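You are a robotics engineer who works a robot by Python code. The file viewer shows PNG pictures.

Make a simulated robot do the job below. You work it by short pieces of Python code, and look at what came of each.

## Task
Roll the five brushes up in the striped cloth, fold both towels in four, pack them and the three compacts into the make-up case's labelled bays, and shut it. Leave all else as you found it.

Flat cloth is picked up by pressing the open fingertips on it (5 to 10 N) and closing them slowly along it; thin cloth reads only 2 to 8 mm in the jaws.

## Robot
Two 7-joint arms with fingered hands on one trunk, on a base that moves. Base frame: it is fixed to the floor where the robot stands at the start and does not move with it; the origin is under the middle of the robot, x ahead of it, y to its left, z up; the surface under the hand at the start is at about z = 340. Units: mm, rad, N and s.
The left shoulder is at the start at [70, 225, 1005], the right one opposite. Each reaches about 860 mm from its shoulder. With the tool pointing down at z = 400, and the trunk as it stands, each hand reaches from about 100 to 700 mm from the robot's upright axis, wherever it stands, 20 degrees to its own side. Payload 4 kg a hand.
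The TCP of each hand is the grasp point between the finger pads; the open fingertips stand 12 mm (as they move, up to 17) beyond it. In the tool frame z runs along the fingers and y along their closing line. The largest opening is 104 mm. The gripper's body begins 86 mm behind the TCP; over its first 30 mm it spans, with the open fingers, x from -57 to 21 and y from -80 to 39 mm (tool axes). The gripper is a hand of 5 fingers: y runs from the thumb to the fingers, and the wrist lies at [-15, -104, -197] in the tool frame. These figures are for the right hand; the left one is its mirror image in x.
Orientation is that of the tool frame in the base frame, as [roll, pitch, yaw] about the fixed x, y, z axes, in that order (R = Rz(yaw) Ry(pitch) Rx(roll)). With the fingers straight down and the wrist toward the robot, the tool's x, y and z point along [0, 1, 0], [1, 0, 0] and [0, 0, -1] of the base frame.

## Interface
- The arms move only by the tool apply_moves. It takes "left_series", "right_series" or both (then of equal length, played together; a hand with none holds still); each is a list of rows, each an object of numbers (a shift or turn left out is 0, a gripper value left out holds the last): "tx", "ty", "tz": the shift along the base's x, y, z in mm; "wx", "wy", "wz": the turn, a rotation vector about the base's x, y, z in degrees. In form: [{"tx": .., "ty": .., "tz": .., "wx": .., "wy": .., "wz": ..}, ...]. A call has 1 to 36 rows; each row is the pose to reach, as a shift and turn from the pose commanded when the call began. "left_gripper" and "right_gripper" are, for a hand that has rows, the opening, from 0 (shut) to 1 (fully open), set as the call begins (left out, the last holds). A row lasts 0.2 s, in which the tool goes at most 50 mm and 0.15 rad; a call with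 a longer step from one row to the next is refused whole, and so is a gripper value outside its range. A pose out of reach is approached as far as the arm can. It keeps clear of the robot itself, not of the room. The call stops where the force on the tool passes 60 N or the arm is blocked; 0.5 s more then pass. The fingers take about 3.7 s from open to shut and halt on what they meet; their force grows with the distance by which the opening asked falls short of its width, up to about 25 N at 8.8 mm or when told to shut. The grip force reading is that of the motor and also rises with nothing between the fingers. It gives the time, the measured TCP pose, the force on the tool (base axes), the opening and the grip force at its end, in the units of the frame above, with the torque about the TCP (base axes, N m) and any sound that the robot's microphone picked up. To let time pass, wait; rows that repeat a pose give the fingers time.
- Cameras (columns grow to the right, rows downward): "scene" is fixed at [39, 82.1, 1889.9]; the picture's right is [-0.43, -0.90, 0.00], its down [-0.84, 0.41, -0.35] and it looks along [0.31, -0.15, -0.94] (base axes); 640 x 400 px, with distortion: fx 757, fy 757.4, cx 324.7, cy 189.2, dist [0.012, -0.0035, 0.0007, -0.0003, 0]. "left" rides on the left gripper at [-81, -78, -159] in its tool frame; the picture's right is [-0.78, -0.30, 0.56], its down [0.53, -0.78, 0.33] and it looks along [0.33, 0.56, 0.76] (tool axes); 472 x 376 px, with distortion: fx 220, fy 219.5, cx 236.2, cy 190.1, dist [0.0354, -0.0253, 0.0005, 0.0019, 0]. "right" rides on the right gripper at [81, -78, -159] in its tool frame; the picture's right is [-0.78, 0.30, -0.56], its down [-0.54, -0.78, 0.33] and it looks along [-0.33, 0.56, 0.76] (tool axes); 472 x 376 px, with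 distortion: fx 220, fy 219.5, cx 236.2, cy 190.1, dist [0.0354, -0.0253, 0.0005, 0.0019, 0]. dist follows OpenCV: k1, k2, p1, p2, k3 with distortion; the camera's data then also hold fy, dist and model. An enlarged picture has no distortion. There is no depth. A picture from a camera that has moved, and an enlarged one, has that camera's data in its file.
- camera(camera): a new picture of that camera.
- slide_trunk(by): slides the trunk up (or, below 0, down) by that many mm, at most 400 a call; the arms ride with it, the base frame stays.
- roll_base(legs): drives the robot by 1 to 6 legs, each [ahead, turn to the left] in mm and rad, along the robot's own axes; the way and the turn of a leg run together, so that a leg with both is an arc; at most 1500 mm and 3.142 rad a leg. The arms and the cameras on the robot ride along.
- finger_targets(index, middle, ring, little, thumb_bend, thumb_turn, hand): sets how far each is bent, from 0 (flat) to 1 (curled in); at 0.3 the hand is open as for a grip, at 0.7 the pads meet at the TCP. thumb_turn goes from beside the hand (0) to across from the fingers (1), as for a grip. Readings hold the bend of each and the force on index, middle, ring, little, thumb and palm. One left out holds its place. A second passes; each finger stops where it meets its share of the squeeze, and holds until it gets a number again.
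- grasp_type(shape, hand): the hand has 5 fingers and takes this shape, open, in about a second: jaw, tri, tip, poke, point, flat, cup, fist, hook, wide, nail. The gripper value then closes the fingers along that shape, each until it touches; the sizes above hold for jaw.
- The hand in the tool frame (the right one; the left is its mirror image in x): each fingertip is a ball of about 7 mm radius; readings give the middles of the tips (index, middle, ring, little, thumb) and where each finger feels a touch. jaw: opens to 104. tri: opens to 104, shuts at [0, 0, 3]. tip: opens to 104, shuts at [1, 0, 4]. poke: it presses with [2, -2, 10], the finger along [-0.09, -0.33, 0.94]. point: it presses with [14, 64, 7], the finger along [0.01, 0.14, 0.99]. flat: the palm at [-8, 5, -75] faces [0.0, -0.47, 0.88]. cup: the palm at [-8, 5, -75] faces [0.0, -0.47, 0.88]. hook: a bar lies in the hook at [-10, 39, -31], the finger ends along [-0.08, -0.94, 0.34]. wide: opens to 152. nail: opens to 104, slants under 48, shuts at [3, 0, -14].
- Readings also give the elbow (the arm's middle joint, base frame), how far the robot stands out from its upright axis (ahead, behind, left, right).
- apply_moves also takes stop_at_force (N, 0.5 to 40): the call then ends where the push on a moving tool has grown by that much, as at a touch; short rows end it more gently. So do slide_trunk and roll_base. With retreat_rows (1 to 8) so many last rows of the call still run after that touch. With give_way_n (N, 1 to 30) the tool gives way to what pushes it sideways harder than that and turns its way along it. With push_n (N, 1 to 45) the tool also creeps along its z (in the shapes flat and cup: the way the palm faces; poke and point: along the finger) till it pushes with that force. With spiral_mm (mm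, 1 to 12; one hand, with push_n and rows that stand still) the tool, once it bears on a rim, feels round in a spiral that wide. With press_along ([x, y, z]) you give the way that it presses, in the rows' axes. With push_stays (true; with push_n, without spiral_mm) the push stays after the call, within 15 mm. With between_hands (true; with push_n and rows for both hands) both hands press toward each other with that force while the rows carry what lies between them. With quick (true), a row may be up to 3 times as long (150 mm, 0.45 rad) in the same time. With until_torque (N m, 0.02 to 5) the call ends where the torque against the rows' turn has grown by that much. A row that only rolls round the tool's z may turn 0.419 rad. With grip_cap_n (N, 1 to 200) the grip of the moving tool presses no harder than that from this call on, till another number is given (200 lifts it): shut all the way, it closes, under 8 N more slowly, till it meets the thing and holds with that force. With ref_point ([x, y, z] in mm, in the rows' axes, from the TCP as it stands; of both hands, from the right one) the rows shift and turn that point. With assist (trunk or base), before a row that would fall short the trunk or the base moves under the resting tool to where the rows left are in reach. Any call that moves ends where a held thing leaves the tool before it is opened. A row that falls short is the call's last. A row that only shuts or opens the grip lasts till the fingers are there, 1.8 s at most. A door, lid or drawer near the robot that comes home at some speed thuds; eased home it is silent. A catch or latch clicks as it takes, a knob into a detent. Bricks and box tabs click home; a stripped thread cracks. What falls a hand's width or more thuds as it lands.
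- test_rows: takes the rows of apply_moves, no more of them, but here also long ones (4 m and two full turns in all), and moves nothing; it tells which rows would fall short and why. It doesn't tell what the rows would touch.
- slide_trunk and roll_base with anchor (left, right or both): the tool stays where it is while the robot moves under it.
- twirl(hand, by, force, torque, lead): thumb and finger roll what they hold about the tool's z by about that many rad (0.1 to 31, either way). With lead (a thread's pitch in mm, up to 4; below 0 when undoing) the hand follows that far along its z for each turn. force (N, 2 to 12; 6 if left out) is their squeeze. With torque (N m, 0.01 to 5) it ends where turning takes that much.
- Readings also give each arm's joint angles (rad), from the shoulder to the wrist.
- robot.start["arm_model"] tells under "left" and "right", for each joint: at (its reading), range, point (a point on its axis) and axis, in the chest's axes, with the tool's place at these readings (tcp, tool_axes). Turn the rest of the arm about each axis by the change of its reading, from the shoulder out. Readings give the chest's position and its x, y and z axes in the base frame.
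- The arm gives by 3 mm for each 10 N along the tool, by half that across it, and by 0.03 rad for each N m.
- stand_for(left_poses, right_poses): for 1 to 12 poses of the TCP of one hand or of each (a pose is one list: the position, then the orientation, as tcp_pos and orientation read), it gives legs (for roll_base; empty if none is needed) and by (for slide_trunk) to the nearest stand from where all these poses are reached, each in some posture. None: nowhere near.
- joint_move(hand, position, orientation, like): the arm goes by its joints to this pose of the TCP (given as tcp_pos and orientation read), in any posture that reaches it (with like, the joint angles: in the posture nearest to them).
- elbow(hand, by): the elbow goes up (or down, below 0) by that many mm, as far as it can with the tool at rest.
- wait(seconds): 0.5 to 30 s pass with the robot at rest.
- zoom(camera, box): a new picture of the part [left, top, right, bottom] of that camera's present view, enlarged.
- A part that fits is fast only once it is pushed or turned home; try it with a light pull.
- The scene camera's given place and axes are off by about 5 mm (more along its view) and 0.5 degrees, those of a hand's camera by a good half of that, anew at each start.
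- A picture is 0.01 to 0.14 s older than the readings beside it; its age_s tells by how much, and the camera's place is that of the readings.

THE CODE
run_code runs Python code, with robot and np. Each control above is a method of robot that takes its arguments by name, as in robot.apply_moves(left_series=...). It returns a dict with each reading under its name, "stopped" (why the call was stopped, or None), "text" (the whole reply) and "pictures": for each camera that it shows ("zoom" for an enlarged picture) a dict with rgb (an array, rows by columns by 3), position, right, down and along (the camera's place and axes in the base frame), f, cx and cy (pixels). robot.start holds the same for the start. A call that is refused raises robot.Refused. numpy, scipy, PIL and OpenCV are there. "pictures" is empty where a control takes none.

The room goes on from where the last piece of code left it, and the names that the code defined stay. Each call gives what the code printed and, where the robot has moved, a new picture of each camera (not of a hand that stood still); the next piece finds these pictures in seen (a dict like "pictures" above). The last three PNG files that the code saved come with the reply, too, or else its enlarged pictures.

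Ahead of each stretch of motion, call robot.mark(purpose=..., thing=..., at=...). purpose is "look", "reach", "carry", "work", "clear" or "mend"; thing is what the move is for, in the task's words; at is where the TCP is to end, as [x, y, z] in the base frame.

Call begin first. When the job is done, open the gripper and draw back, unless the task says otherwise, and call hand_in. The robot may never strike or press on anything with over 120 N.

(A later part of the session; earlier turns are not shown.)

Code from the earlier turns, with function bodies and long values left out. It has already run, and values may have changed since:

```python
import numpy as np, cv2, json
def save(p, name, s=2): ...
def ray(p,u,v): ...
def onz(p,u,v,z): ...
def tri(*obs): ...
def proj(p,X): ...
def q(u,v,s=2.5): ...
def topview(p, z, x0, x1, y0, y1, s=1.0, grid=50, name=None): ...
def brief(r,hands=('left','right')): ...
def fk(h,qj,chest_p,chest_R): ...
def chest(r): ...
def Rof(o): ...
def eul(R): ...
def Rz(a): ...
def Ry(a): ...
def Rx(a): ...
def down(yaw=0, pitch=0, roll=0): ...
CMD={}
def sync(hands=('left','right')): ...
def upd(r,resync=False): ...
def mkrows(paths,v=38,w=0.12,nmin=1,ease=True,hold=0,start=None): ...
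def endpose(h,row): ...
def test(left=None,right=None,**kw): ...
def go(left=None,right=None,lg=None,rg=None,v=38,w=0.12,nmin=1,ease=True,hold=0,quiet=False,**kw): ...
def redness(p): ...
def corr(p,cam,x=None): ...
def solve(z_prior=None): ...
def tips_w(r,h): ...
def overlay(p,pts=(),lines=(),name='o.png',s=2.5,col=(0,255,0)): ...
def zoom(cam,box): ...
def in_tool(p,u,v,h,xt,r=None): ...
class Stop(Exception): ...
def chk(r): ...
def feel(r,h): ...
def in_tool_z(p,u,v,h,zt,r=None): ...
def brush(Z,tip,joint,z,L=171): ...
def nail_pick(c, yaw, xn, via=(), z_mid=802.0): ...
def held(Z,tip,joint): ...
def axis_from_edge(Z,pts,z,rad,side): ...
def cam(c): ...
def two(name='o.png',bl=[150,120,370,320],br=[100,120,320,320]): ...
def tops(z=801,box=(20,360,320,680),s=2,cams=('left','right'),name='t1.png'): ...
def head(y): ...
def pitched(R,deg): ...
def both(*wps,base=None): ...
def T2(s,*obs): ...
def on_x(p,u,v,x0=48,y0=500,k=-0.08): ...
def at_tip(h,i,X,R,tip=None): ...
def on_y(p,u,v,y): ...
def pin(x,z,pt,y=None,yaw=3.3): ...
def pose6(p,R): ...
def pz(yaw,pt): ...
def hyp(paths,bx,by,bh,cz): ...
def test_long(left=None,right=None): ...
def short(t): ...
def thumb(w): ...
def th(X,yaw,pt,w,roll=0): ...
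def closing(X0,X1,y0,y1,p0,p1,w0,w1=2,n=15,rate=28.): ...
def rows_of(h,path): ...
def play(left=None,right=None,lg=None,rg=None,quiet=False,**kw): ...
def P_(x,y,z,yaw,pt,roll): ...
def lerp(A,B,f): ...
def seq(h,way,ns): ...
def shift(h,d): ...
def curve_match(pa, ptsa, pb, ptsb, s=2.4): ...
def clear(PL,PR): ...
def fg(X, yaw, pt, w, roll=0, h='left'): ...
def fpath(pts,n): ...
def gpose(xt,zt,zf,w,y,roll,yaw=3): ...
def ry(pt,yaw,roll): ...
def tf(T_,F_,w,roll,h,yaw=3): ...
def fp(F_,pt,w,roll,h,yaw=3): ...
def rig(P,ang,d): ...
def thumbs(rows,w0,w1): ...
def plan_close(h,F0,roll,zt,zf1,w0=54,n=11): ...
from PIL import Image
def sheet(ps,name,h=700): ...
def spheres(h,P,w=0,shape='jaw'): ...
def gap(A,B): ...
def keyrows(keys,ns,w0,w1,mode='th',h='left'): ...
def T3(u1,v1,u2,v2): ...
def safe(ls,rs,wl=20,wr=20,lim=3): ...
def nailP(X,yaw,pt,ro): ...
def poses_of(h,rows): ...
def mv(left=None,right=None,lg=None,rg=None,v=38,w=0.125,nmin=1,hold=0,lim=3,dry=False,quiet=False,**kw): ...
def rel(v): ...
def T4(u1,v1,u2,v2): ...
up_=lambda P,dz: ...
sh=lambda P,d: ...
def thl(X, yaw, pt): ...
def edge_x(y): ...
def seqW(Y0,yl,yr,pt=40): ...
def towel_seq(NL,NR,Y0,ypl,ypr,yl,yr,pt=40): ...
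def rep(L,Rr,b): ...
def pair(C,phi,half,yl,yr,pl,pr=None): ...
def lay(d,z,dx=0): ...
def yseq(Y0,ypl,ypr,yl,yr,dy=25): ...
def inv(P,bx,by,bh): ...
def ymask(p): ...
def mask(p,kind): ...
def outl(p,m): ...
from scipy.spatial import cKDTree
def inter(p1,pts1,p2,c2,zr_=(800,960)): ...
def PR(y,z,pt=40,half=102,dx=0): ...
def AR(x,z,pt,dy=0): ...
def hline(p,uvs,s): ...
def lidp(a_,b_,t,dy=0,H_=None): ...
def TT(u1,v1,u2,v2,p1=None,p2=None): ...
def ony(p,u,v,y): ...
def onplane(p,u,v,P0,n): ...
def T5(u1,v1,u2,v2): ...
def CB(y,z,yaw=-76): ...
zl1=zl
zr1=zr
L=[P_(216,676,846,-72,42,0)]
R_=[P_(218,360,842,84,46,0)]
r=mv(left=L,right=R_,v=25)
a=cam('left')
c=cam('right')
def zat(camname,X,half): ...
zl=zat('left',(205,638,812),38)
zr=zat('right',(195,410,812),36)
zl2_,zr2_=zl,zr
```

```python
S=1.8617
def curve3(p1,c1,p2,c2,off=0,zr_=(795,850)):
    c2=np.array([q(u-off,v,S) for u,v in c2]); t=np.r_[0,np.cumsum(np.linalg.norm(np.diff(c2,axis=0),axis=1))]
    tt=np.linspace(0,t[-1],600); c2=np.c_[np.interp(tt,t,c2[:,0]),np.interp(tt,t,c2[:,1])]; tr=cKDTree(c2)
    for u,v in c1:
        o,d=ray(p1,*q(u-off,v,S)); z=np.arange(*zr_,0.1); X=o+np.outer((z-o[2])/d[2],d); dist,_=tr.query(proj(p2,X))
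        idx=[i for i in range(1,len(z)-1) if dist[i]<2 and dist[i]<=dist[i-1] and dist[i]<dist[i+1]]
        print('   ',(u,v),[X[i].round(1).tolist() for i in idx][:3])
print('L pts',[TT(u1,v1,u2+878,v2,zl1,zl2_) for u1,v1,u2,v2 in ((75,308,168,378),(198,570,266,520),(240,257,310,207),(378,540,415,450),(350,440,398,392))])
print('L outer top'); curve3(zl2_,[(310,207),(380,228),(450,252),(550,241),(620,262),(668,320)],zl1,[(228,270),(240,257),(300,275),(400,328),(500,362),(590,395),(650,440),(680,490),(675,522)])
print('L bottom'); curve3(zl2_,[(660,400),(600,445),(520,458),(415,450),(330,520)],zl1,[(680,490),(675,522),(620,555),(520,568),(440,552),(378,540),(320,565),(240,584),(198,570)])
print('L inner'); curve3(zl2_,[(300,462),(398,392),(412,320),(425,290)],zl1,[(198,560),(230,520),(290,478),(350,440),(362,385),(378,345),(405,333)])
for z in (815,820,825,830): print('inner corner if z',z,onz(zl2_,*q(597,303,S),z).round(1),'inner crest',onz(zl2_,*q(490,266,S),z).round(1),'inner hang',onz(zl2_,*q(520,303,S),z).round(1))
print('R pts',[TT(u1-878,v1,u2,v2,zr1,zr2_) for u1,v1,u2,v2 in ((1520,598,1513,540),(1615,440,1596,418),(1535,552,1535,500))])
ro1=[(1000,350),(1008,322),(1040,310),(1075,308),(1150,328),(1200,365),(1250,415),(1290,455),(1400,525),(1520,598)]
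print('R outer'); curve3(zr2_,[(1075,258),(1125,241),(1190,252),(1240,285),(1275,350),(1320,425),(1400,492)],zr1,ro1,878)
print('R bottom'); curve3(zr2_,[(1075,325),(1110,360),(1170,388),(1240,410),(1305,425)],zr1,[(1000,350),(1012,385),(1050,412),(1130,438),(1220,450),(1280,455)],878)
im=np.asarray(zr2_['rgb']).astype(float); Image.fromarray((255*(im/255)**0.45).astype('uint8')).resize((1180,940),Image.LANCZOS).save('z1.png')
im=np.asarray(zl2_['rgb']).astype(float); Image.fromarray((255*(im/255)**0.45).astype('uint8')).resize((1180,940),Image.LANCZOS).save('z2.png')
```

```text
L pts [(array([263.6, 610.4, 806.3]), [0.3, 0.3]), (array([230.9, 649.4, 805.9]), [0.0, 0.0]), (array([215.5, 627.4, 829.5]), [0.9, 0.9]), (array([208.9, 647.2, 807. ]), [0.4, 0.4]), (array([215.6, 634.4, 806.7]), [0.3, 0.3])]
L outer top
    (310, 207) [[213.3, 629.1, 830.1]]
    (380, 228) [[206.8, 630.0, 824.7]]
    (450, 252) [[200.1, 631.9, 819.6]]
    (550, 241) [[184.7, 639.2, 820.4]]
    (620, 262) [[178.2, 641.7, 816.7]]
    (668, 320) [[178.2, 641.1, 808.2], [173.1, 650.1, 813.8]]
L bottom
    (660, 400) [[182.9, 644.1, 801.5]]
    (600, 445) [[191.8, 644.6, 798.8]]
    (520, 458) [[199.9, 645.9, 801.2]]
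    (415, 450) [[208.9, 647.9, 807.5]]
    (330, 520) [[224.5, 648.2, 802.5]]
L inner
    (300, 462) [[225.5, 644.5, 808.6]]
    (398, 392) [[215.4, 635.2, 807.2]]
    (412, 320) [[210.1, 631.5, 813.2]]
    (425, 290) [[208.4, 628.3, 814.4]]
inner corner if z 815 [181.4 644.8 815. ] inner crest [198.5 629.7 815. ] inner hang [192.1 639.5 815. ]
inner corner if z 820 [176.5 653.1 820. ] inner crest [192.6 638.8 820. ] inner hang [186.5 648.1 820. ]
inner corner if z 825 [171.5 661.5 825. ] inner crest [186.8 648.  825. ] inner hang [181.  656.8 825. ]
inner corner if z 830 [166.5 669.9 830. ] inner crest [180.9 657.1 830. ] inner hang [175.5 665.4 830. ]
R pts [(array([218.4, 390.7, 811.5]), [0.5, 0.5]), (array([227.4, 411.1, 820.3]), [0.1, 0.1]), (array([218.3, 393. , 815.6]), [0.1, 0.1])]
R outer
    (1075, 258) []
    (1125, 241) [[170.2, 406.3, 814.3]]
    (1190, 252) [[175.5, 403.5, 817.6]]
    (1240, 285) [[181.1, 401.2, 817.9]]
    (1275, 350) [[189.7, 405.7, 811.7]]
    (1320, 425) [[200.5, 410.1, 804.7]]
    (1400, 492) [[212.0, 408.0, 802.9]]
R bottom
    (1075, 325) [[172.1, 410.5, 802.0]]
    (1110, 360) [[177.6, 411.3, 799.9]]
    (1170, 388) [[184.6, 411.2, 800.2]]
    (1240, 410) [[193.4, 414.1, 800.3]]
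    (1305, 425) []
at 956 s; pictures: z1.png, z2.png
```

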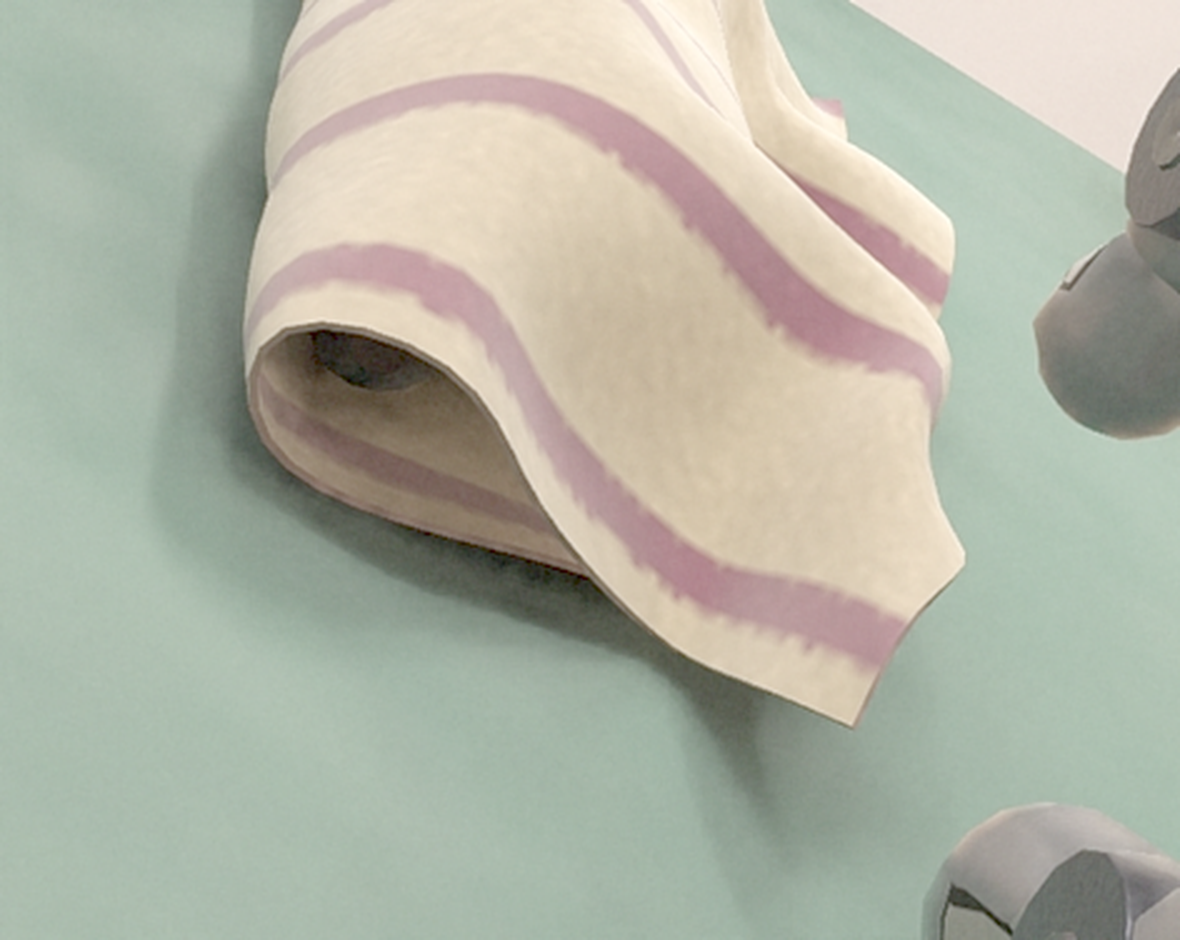

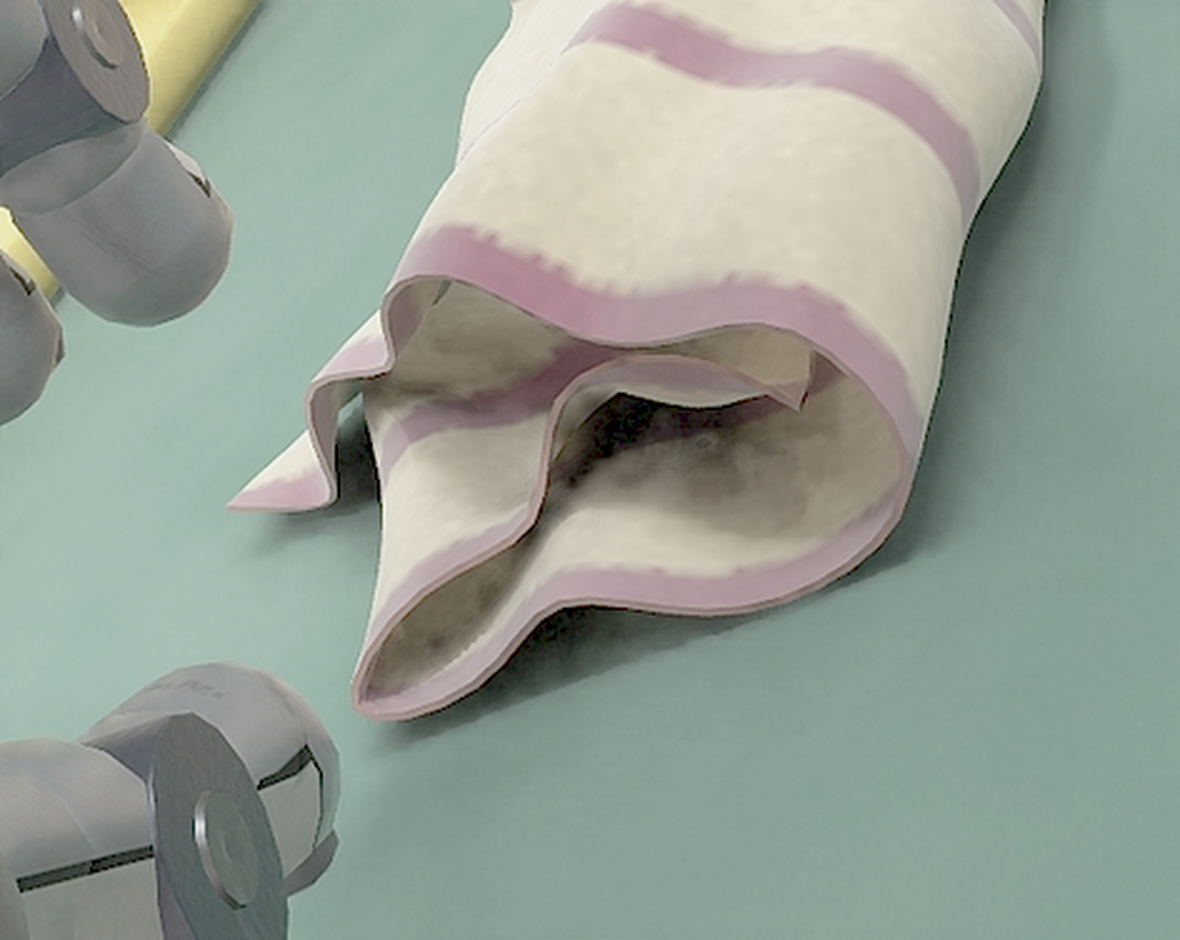

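```python
def RL(x,y,z,yaw=-10,pt=4,ro=-12): return P_(x,y,z,yaw,pt,ro)
def RR(x,y,z,yaw=8,pt=4,ro=12): return P_(x,y,z,yaw,pt,ro)
Lall=[RL(206,627,850),RL(206,627,815.5),RL(206,624,925),RL(370,365,930),RL(526,103,920),RL(526,103,835)]
Rall=[RR(199,446,850),RR(199,446,814.5),RR(199,446,910),RR(363,187,915),RR(519,-75,905),RR(519,-75,820)]
print(test_long(left=Lall,right=Rall)); print([round(gap(spheres('left',A,20),spheres('right',B,40))) for A,B in zip(Lall,Rall)])
robot.mark(purpose='reach',thing='brush roll',at=[199,446,815])
L=[P_(214,660,866,-45,24,-5),RL(207,630,852)]; R_=[P_(210,400,870,48,25,5),RR(200,445,852)]
r=mv(left=L,right=R_,lg=68/104,rg=74/104,v=25)
print(tips_w(r,'left').round(1)[[0,1,4]],tips_w(r,'right').round(1)[[0,1,4]])
a=cam('left'); c=cam('right'); s=sheet([a,c],'z1.png')[0][0]
Image.fromarray(np.hstack([topview(p,812,130,290,370,680,3,grid=20) for p in (a,c)])).save('t1.png')
```

```text
right hand would fall short: row 1, 2, 3 (row 1: the arm would meet the robot's body; short by 6.0 mm and 0.087 rad; another posture of the arm reaches the last pose; with assist the robot looks for a place from which the rows are in reach)
[67, 67, 65, 65, 65, 65]
rows 14 gap 71 zmin {'left': 825, 'right': 821} reach right hand would fall short: row 13, 14 (row 13: the arm would meet the robot's body; short by 3.0 mm and 0.052 rad; no clear posture reaches the last pose from here; it does with the base -100.0 mm ahead and 0.0 to the left; it does with the tool turned by [0.157, 0.209, 0.052] rad about the base axes; with assist the robot looks for a place from which the rows are in reach)
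Traceback (most recent call last):
  File "code462", line 8, in <module>
    r=mv(left=L,right=R_,lg=68/104,rg=74/104,v=25)
  File "code315", line 17, in mv
    assert ok or kw.get('assist')
           ^^^^^^^^^^^^^^^^^^^^^^
AssertionError
at 956 s; pictures: scene
```

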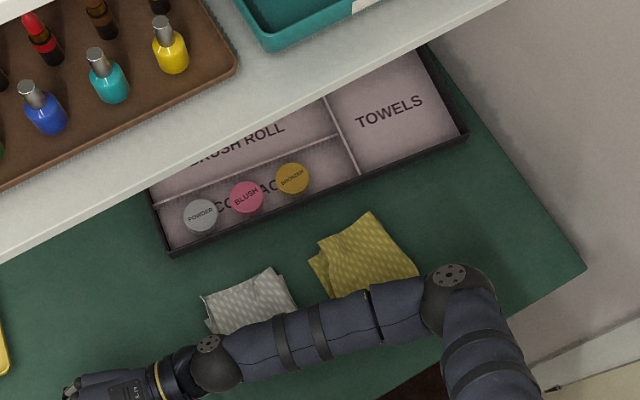

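```python
for yw,pt,ro in ((14,2,14),(18,2,14),(12,0,20),(16,0,20),(20,3,12),(24,3,12),(20,0,16)):
    Rall=[P_(210,400,870,48,25,5),RR(199,446,850,yw,pt,ro),RR(199,446,814.5,yw,pt,ro),RR(199,446,910,yw,pt,ro),RR(363,187,915,yw,pt,ro),RR(519,-75,905,yw,pt,ro),RR(519,-75,820,yw,pt,ro)]
    print(yw,pt,ro,test_long(right=Rall)[:140])
```

```text
14 2 14 every row is in reach
18 2 14 every row is in reach
12 0 20 every row is in reach
16 0 20 every row is in reach
20 3 12 every row is in reach
24 3 12 every row is in reach
20 0 16 every row is in reach
at 956 s; pictures: scene
```

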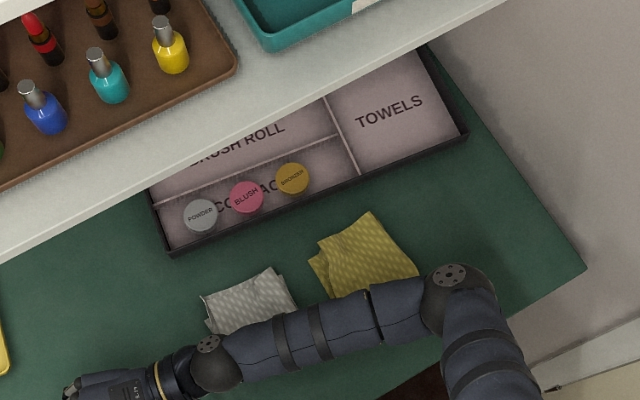

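```python
def RL(x,y,z,yaw=-7,pt=4,ro=-10): return P_(x,y,z,yaw,pt,ro)
def RR(x,y,z,yaw=13,pt=2,ro=16): return P_(x,y,z,yaw,pt,ro)
Lall=[P_(214,660,866,-45,24,-5),RL(206,627,850),RL(206,627,815.5),RL(206,624,925),RL(370,365,930),RL(526,103,920),RL(526,103,835)]
Rall=[P_(210,400,870,48,25,5),RR(199,448,850),RR(199,448,814.5),RR(199,448,910),RR(363,187,915),RR(519,-75,905),RR(519,-75,820)]
print(test_long(left=Lall,right=Rall)); print([round(gap(spheres('left',A,20),spheres('right',B,40))) for A,B in zip(Lall,Rall)])
L=[P_(214,660,866,-45,24,-5),RL(207,630,852)]; R_=[P_(210,400,870,48,25,5),RR(200,446,852)]
r=mv(left=L,right=R_,lg=68/104,rg=74/104,v=25)
print(tips_w(r,'left').round(1)[[0,1,4]],tips_w(r,'right').round(1)[[0,1,4]])
a=cam('left'); c=cam('right'); s=sheet([a,c],'z1.png')[0][0]
Image.fromarray(np.hstack([topview(p,812,130,290,370,680,3,grid=20) for p in (a,c)])).save('t1.png')
```

```text
every row is in reach
[205, 74, 74, 71, 73, 73, 73]
rows 13 gap 79 zmin {'left': 825, 'right': 822} reach True
t 959.4 stopped: None | base [-165.6, 165.9, -0.016] chest [-167.0, 167.3, 1185.1]
  left pos [207.4, 630.3, 851.6] ori [3.069, 0.178, 1.446] F [1.7, -1.9, -0.3] w 66.0 gf 0.0 elbow [-214.0, 669.0, 1052.0]
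  right pos [200.3, 446.1, 851.4] ori [3.109, -0.279, 1.798] F [-1.6, -1.8, 1.0] w 75.2 gf 0.1 elbow [148.0, 49.0, 994.0]
[[247.6 617.2 852.8]
 [249.1 633.7 849.8]
 [166.  634.5 845.2]] [[241.3 465.2 851. ]
 [245.3 448.3 847.1]
 [156.3 436.8 846.7]]
at 959 s; pictures: scene, right, left, z1.png, t1.png
```

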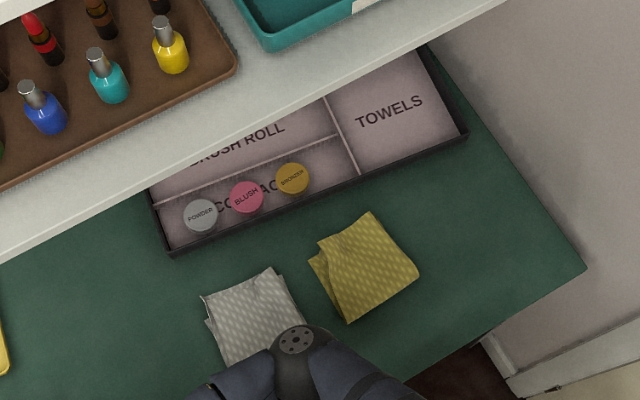

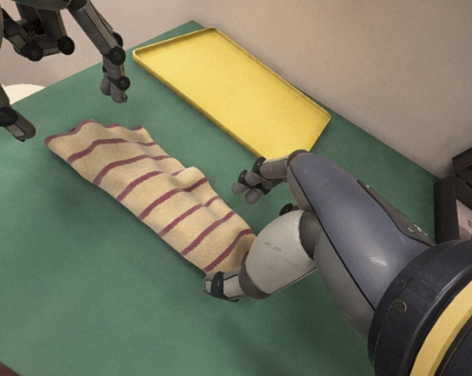

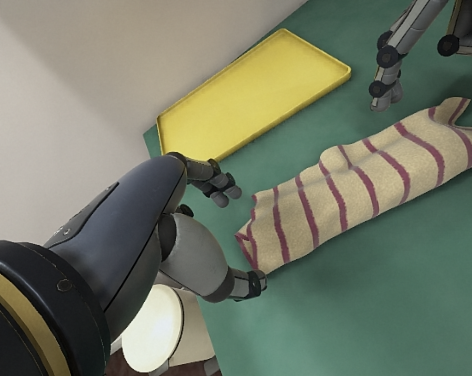

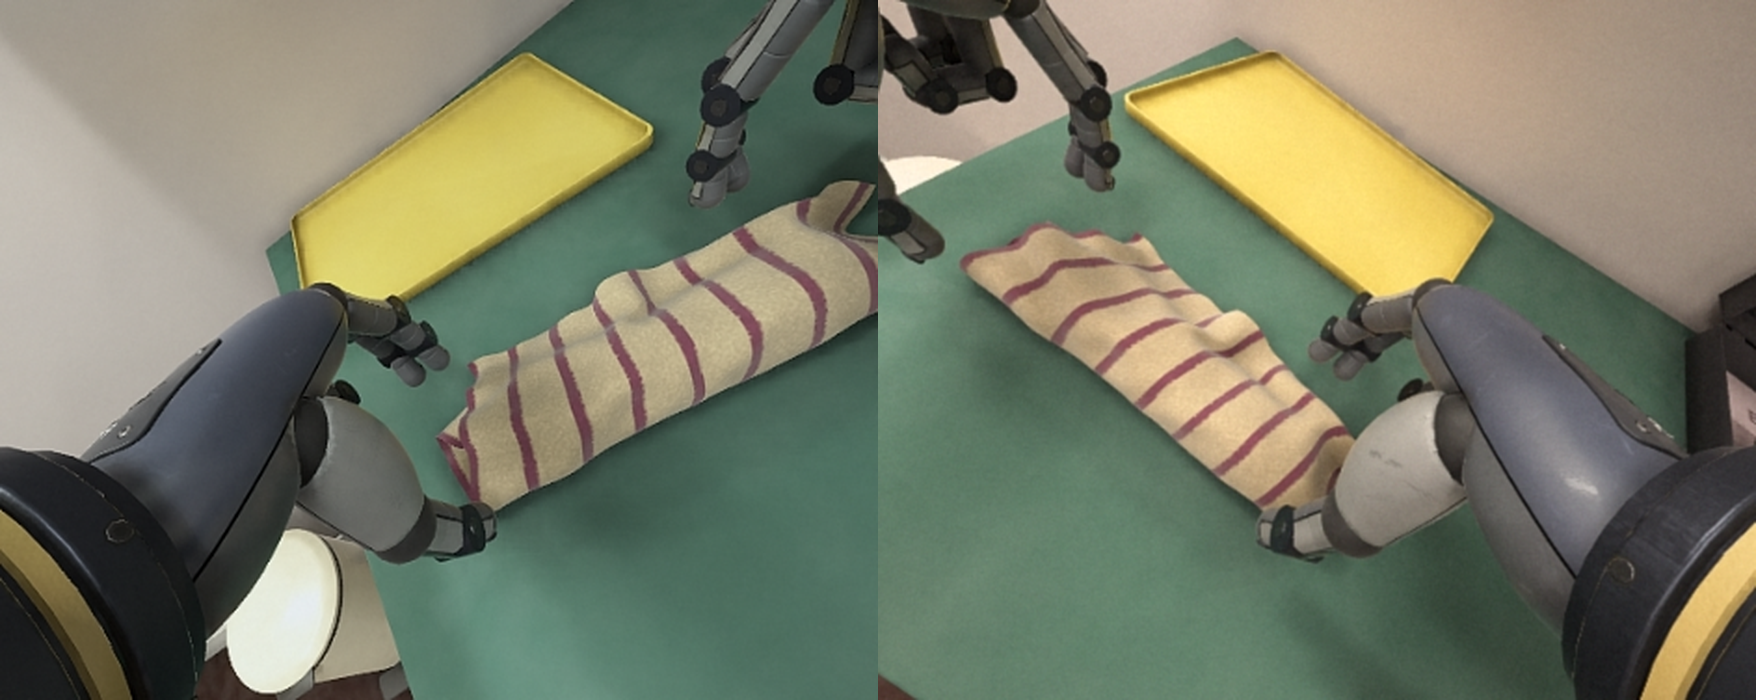

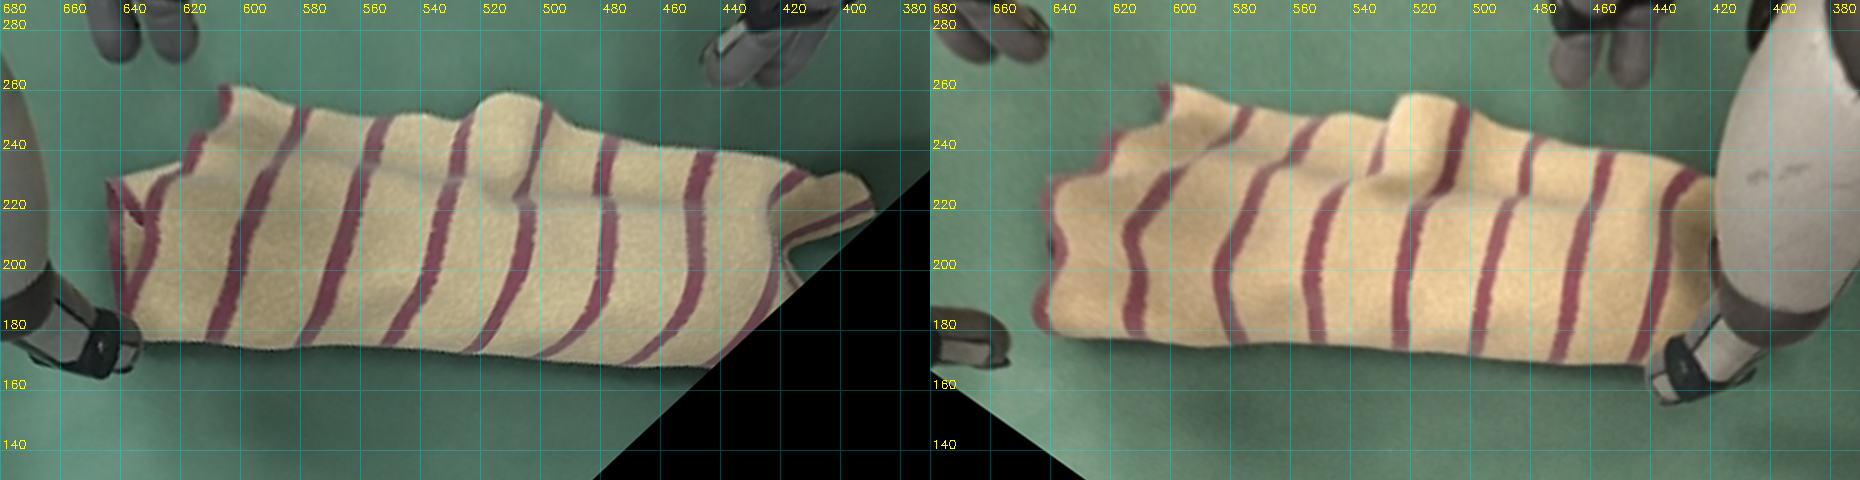

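```python
r=mv(left=[RL(207,627,816)],right=[RR(201.5,448,815.5)],v=14,quiet=True); feel(r,'left'); feel(r,'right')
print(tips_w(r,'left').round(1)[[0,1,4]],tips_w(r,'right').round(1)[[0,1,4]])
r=play(left=[RL(205,627,816),RL(204,627,816),RL(203,627,816)],lg=24/104,grip_cap_n=10); feel(r,'left')
zl=zat('left',(205,610,812),70); zr=zat('right',(205,600,812),60); sheet([zl,zr],'z1.png',h=700)
```

```text
rows 5 gap 74 zmin {'left': 803, 'right': 802} reach True
  forces [0.0, 0.1, 0.0, 0.0, 0.1, 0.0] touch None w 66.0 gf 0.2
  forces [0.0, 0.1, 0.0, 0.1, 0.0, 0.0] touch None w 75.2 gf 0.1
[[247.2 614.3 816.4]
 [248.7 630.8 813.4]
 [165.6 631.7 808.8]] [[242.5 467.7 814.4]
 [246.6 450.8 810.5]
 [157.6 439.2 809.9]]
t 961.9 stopped: None | base [-165.6, 165.9, -0.016] chest [-167.1, 167.3, 1185.6]
  left pos [203.1, 626.9, 815.4] ori [3.076, 0.176, 1.446] F [1.2, -2.6, 0.2] w 27.7 gf 6.6 elbow [-214.0, 665.0, 1043.0]
  forces [0.0, 0.0, 0.1, 0.0, 0.0, 0.0] touch None w 27.7 gf 6.6
at 962 s; pictures: scene, right, left, z1.png
```

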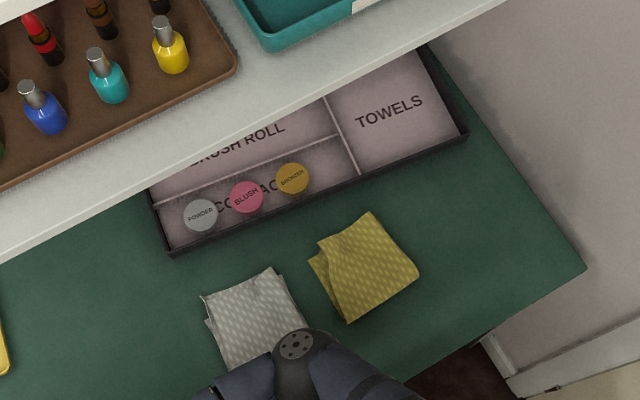

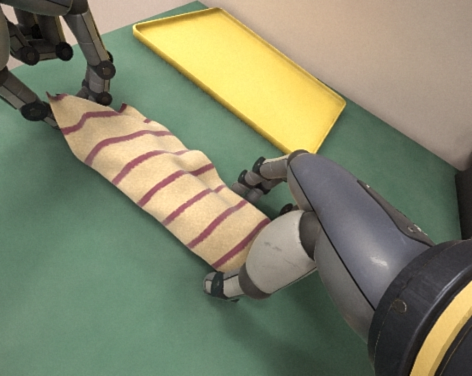

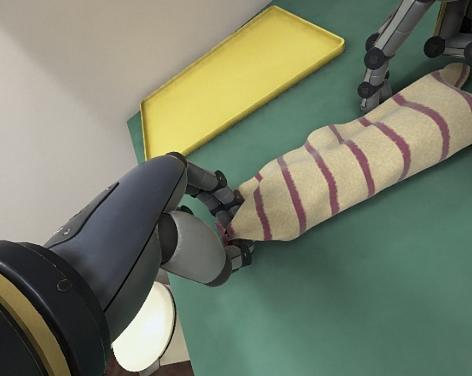

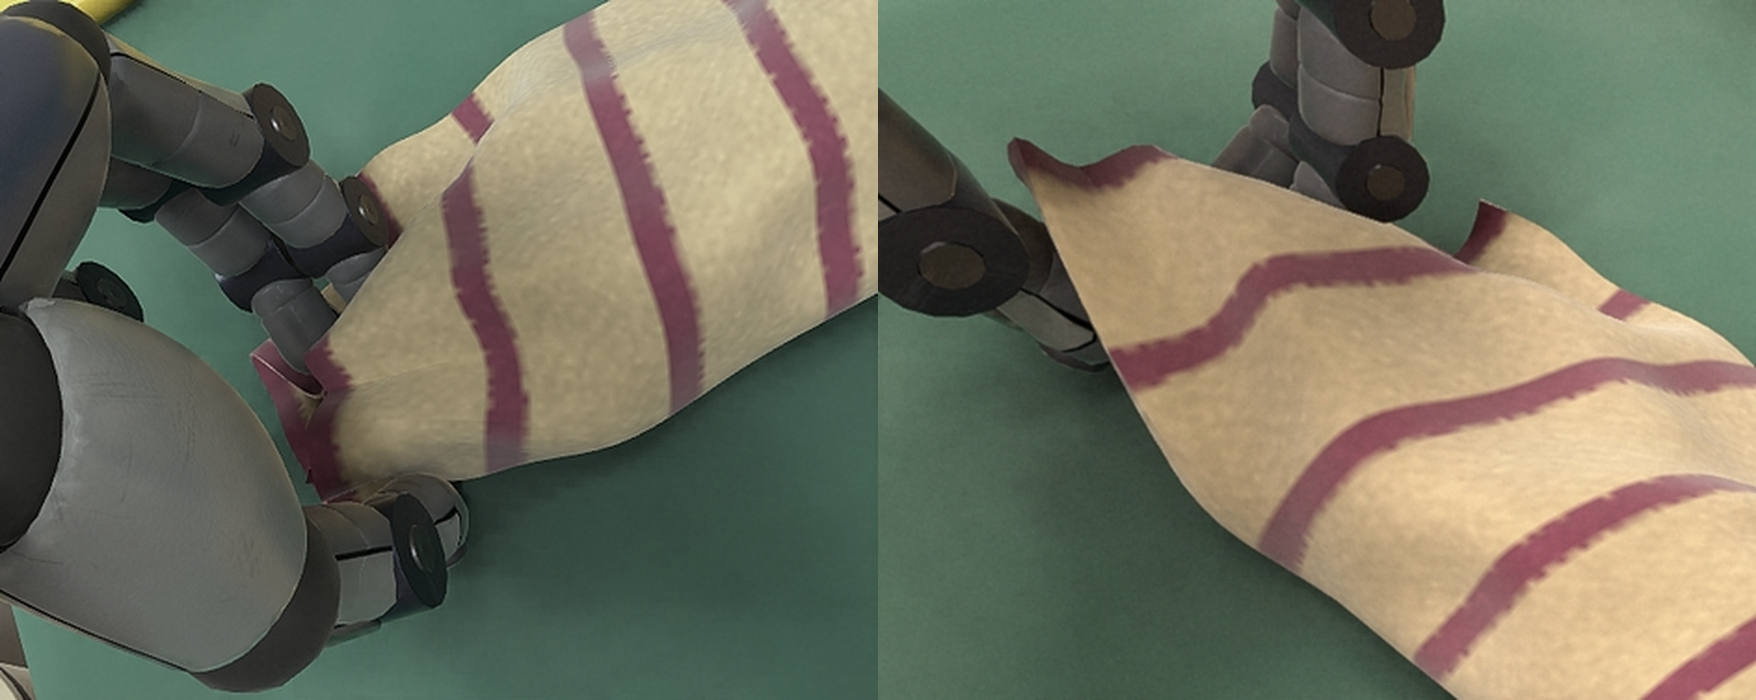

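```python
print(tips_w(r,'left').round(1)[[0,1,4]], r['left_bend'])
r=robot.wait(seconds=0.5); upd(r); feel(r,'left'); print(tips_w(r,'left').round(1)[[0,1,4]], r['left_bend'], r['left_contact_force'])
zl=zat('left',(205,610,812),70); zr=zat('right',(205,600,812),60); sheet([zl,zr],'z1.png',h=700)
```

```text
[[222.  616.2 815. ]
 [223.7 632.7 811.2]
 [181.8 628.9 811. ]] [0.6, 0.6, 0.95, 0.96, 0.58, 1.0]
  forces [0.0, 0.1, 0.1, 0.0, 0.1, 0.0] touch None w 18.0 gf 0.6
[[216.6 616.9 814.3]
 [216.7 633.6 810.9]
 [186.9 628.  813. ]] [0.65, 0.66, 0.96, 0.98, 0.62, 1.0] [1.2, -2.6, 0.2]
at 964 s; pictures: scene, left, z1.png
```

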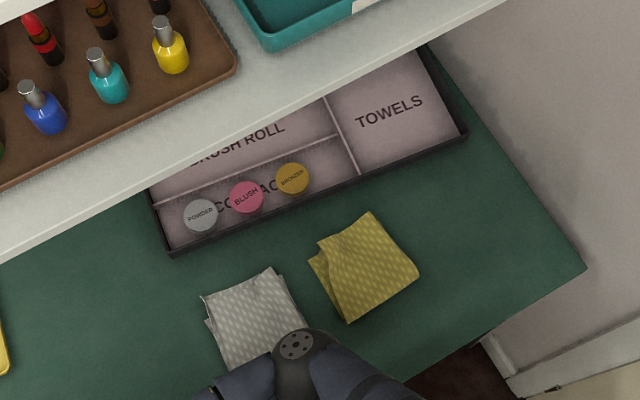

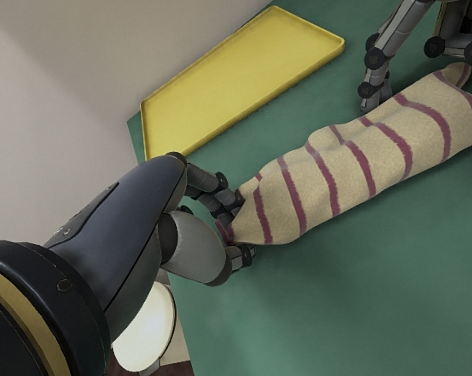

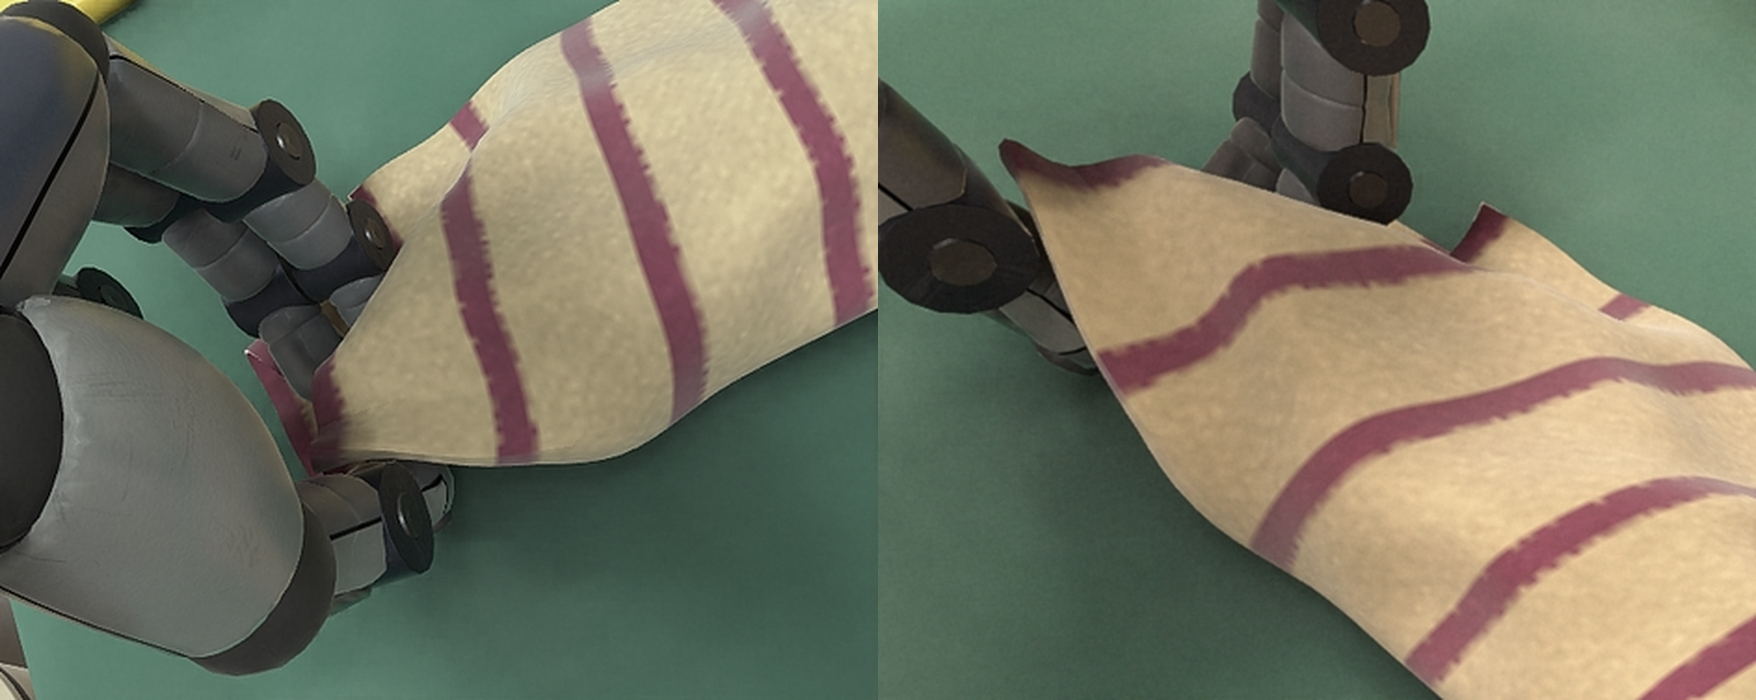

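```python
r=play(left=[CMD['left']]*3,lg=0,grip_cap_n=12); feel(r,'left'); print(tips_w(r,'left').round(1)[[0,1,4]])
zl=zat('left',(205,610,812),70); zr=zat('right',(205,600,812),60); sheet([zl,zr],'z1.png',h=700)
```

```text
t 965.0 stopped: None | base [-165.6, 165.9, -0.016] chest [-167.1, 167.2, 1185.6]
  left pos [203.1, 626.9, 815.6] ori [3.076, 0.176, 1.446] F [1.2, -2.8, 0.7] w 8.8 gf 12.1 elbow [-214.0, 665.0, 1044.0]
  forces [0.0, 0.1, 0.1, 0.0, 0.0, 0.1] touch None w 8.8 gf 12.1
[[209.6 617.9 814.3]
 [210.9 634.7 811.8]
 [197.7 626.3 814.2]]
at 965 s; pictures: scene, left, z1.png
```

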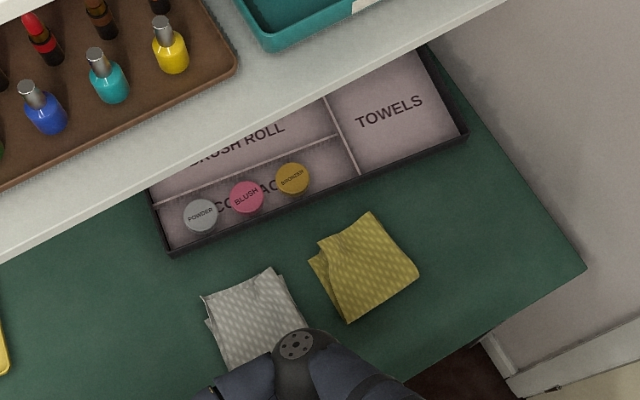

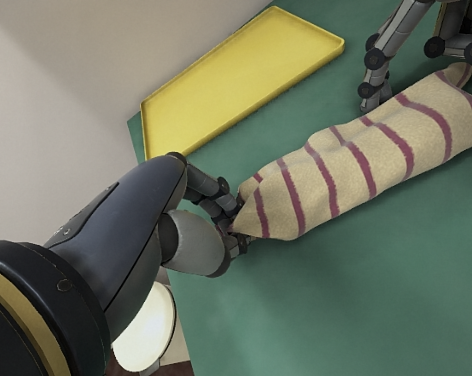

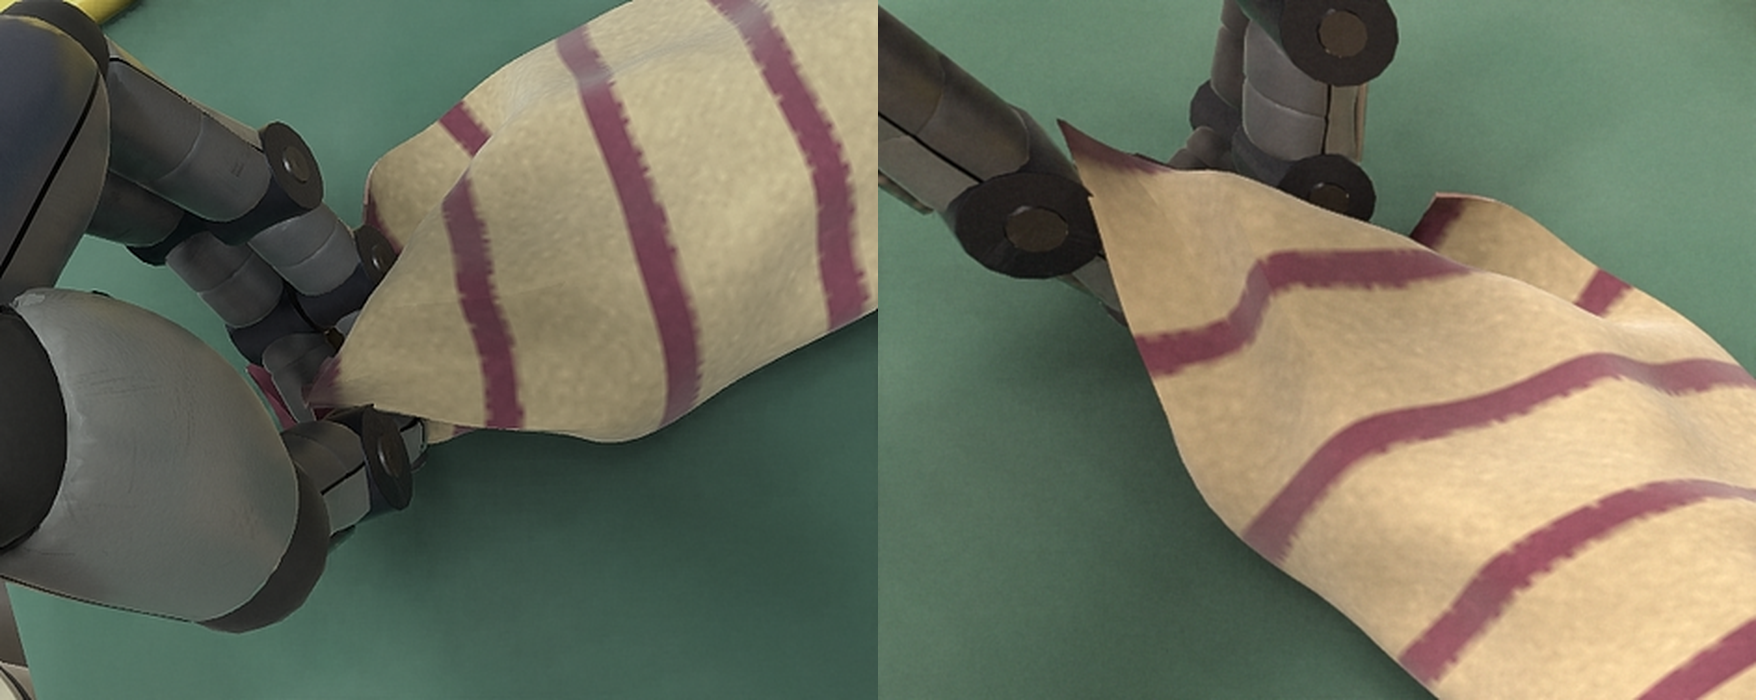

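```python
print(r['left_grasp_force'])
r=play(right=[RR(201,448,815.5),RR(200,448,815.5),RR(199,448,815.7),RR(198.5,448,816),RR(198,448,816),RR(198,448,816)],rg=36/104,grip_cap_n=3); feel(r,'right'); print(tips_w(r,'right').round(1)[[0,1,4]], r['left_grasp_force'])
r=robot.wait(seconds=0.6); upd(r); feel(r,'right'); print(tips_w(r,'right').round(1)[[0,1,4]], r['left_grasp_force'])
zl=zat('left',(200,465,812),55); zr=zat('right',(200,470,812),70); sheet([zl,zr],'z1.png',h=700)
```

```text
12.1
t 967.7 stopped: None | base [-165.6, 165.9, -0.016] chest [-167.1, 167.2, 1185.6]
  right pos [197.9, 448.0, 815.2] ori [3.107, -0.279, 1.8] F [0.9, -0.7, 1.5] w 31.9 gf 0.6 elbow [143.0, 48.0, 988.0]
  forces [0.0, 0.0, 0.1, 0.1, 0.0, 0.0] touch None w 31.9 gf 0.6
[[218.4 461.5 814.2]
 [219.  444.6 809.6]
 [172.1 443.  810.9]] 12.1
  forces [0.0, 0.0, 0.0, 0.0, 0.0, 0.0] touch None w 31.2 gf 0.4
[[217.2 462.8 814.3]
 [219.2 445.2 810.9]
 [172.2 442.9 811. ]] 11.9
at 969 s; pictures: scene, right, z1.png
```

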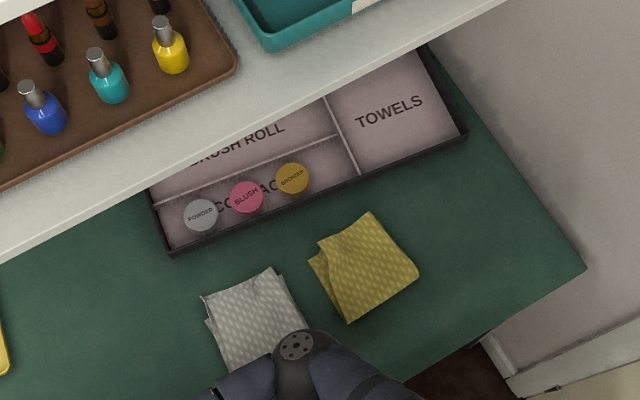

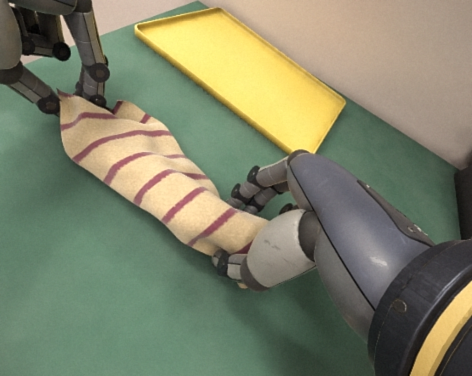

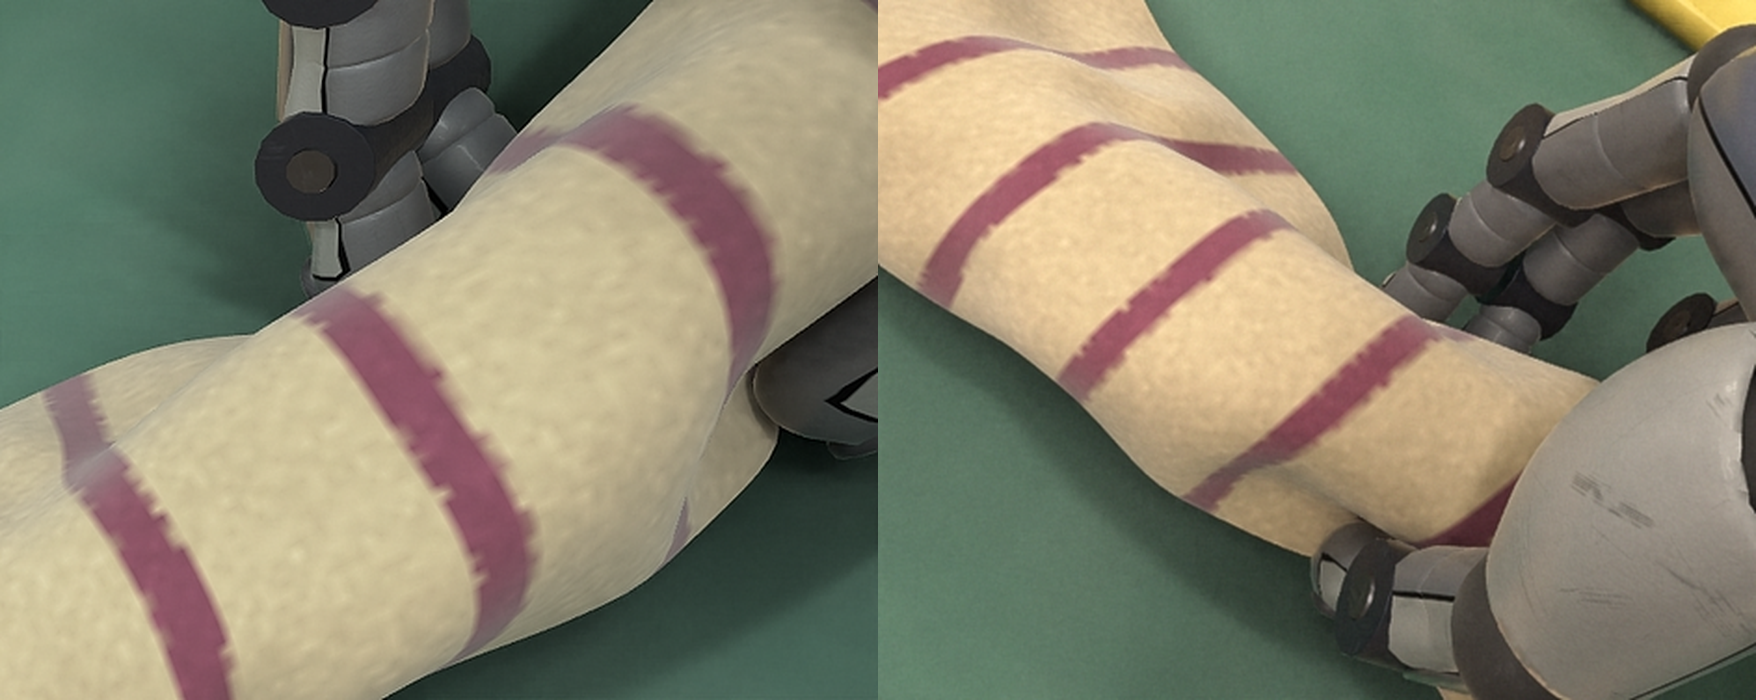

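```python
r=play(right=[RR(198,448,816)]*3,rg=27/104,grip_cap_n=3,quiet=True)
r=robot.wait(seconds=0.5); upd(r); feel(r,'right'); print(tips_w(r,'right').round(1)[[0,1,4]], r['left_grasp_force'], r['right_contact_force'], r['left_contact_force'])
zl=zat('left',(200,465,812),55); zr=zat('right',(200,470,812),70); sheet([zl,zr],'z1.png',h=700)
```

```text
forces [0.1, 0.0, 0.0, 0.1, 0.0, 0.1] touch None w 26.2 gf 1.4
[[215.1 460.5 814.4]
 [216.4 444.5 810.8]
 [172.8 443.3 812. ]] 12.0 [0.6, -0.8, 2.7] [1.1, -2.7, 0.6]
at 972 s; pictures: scene, right, z1.png
```

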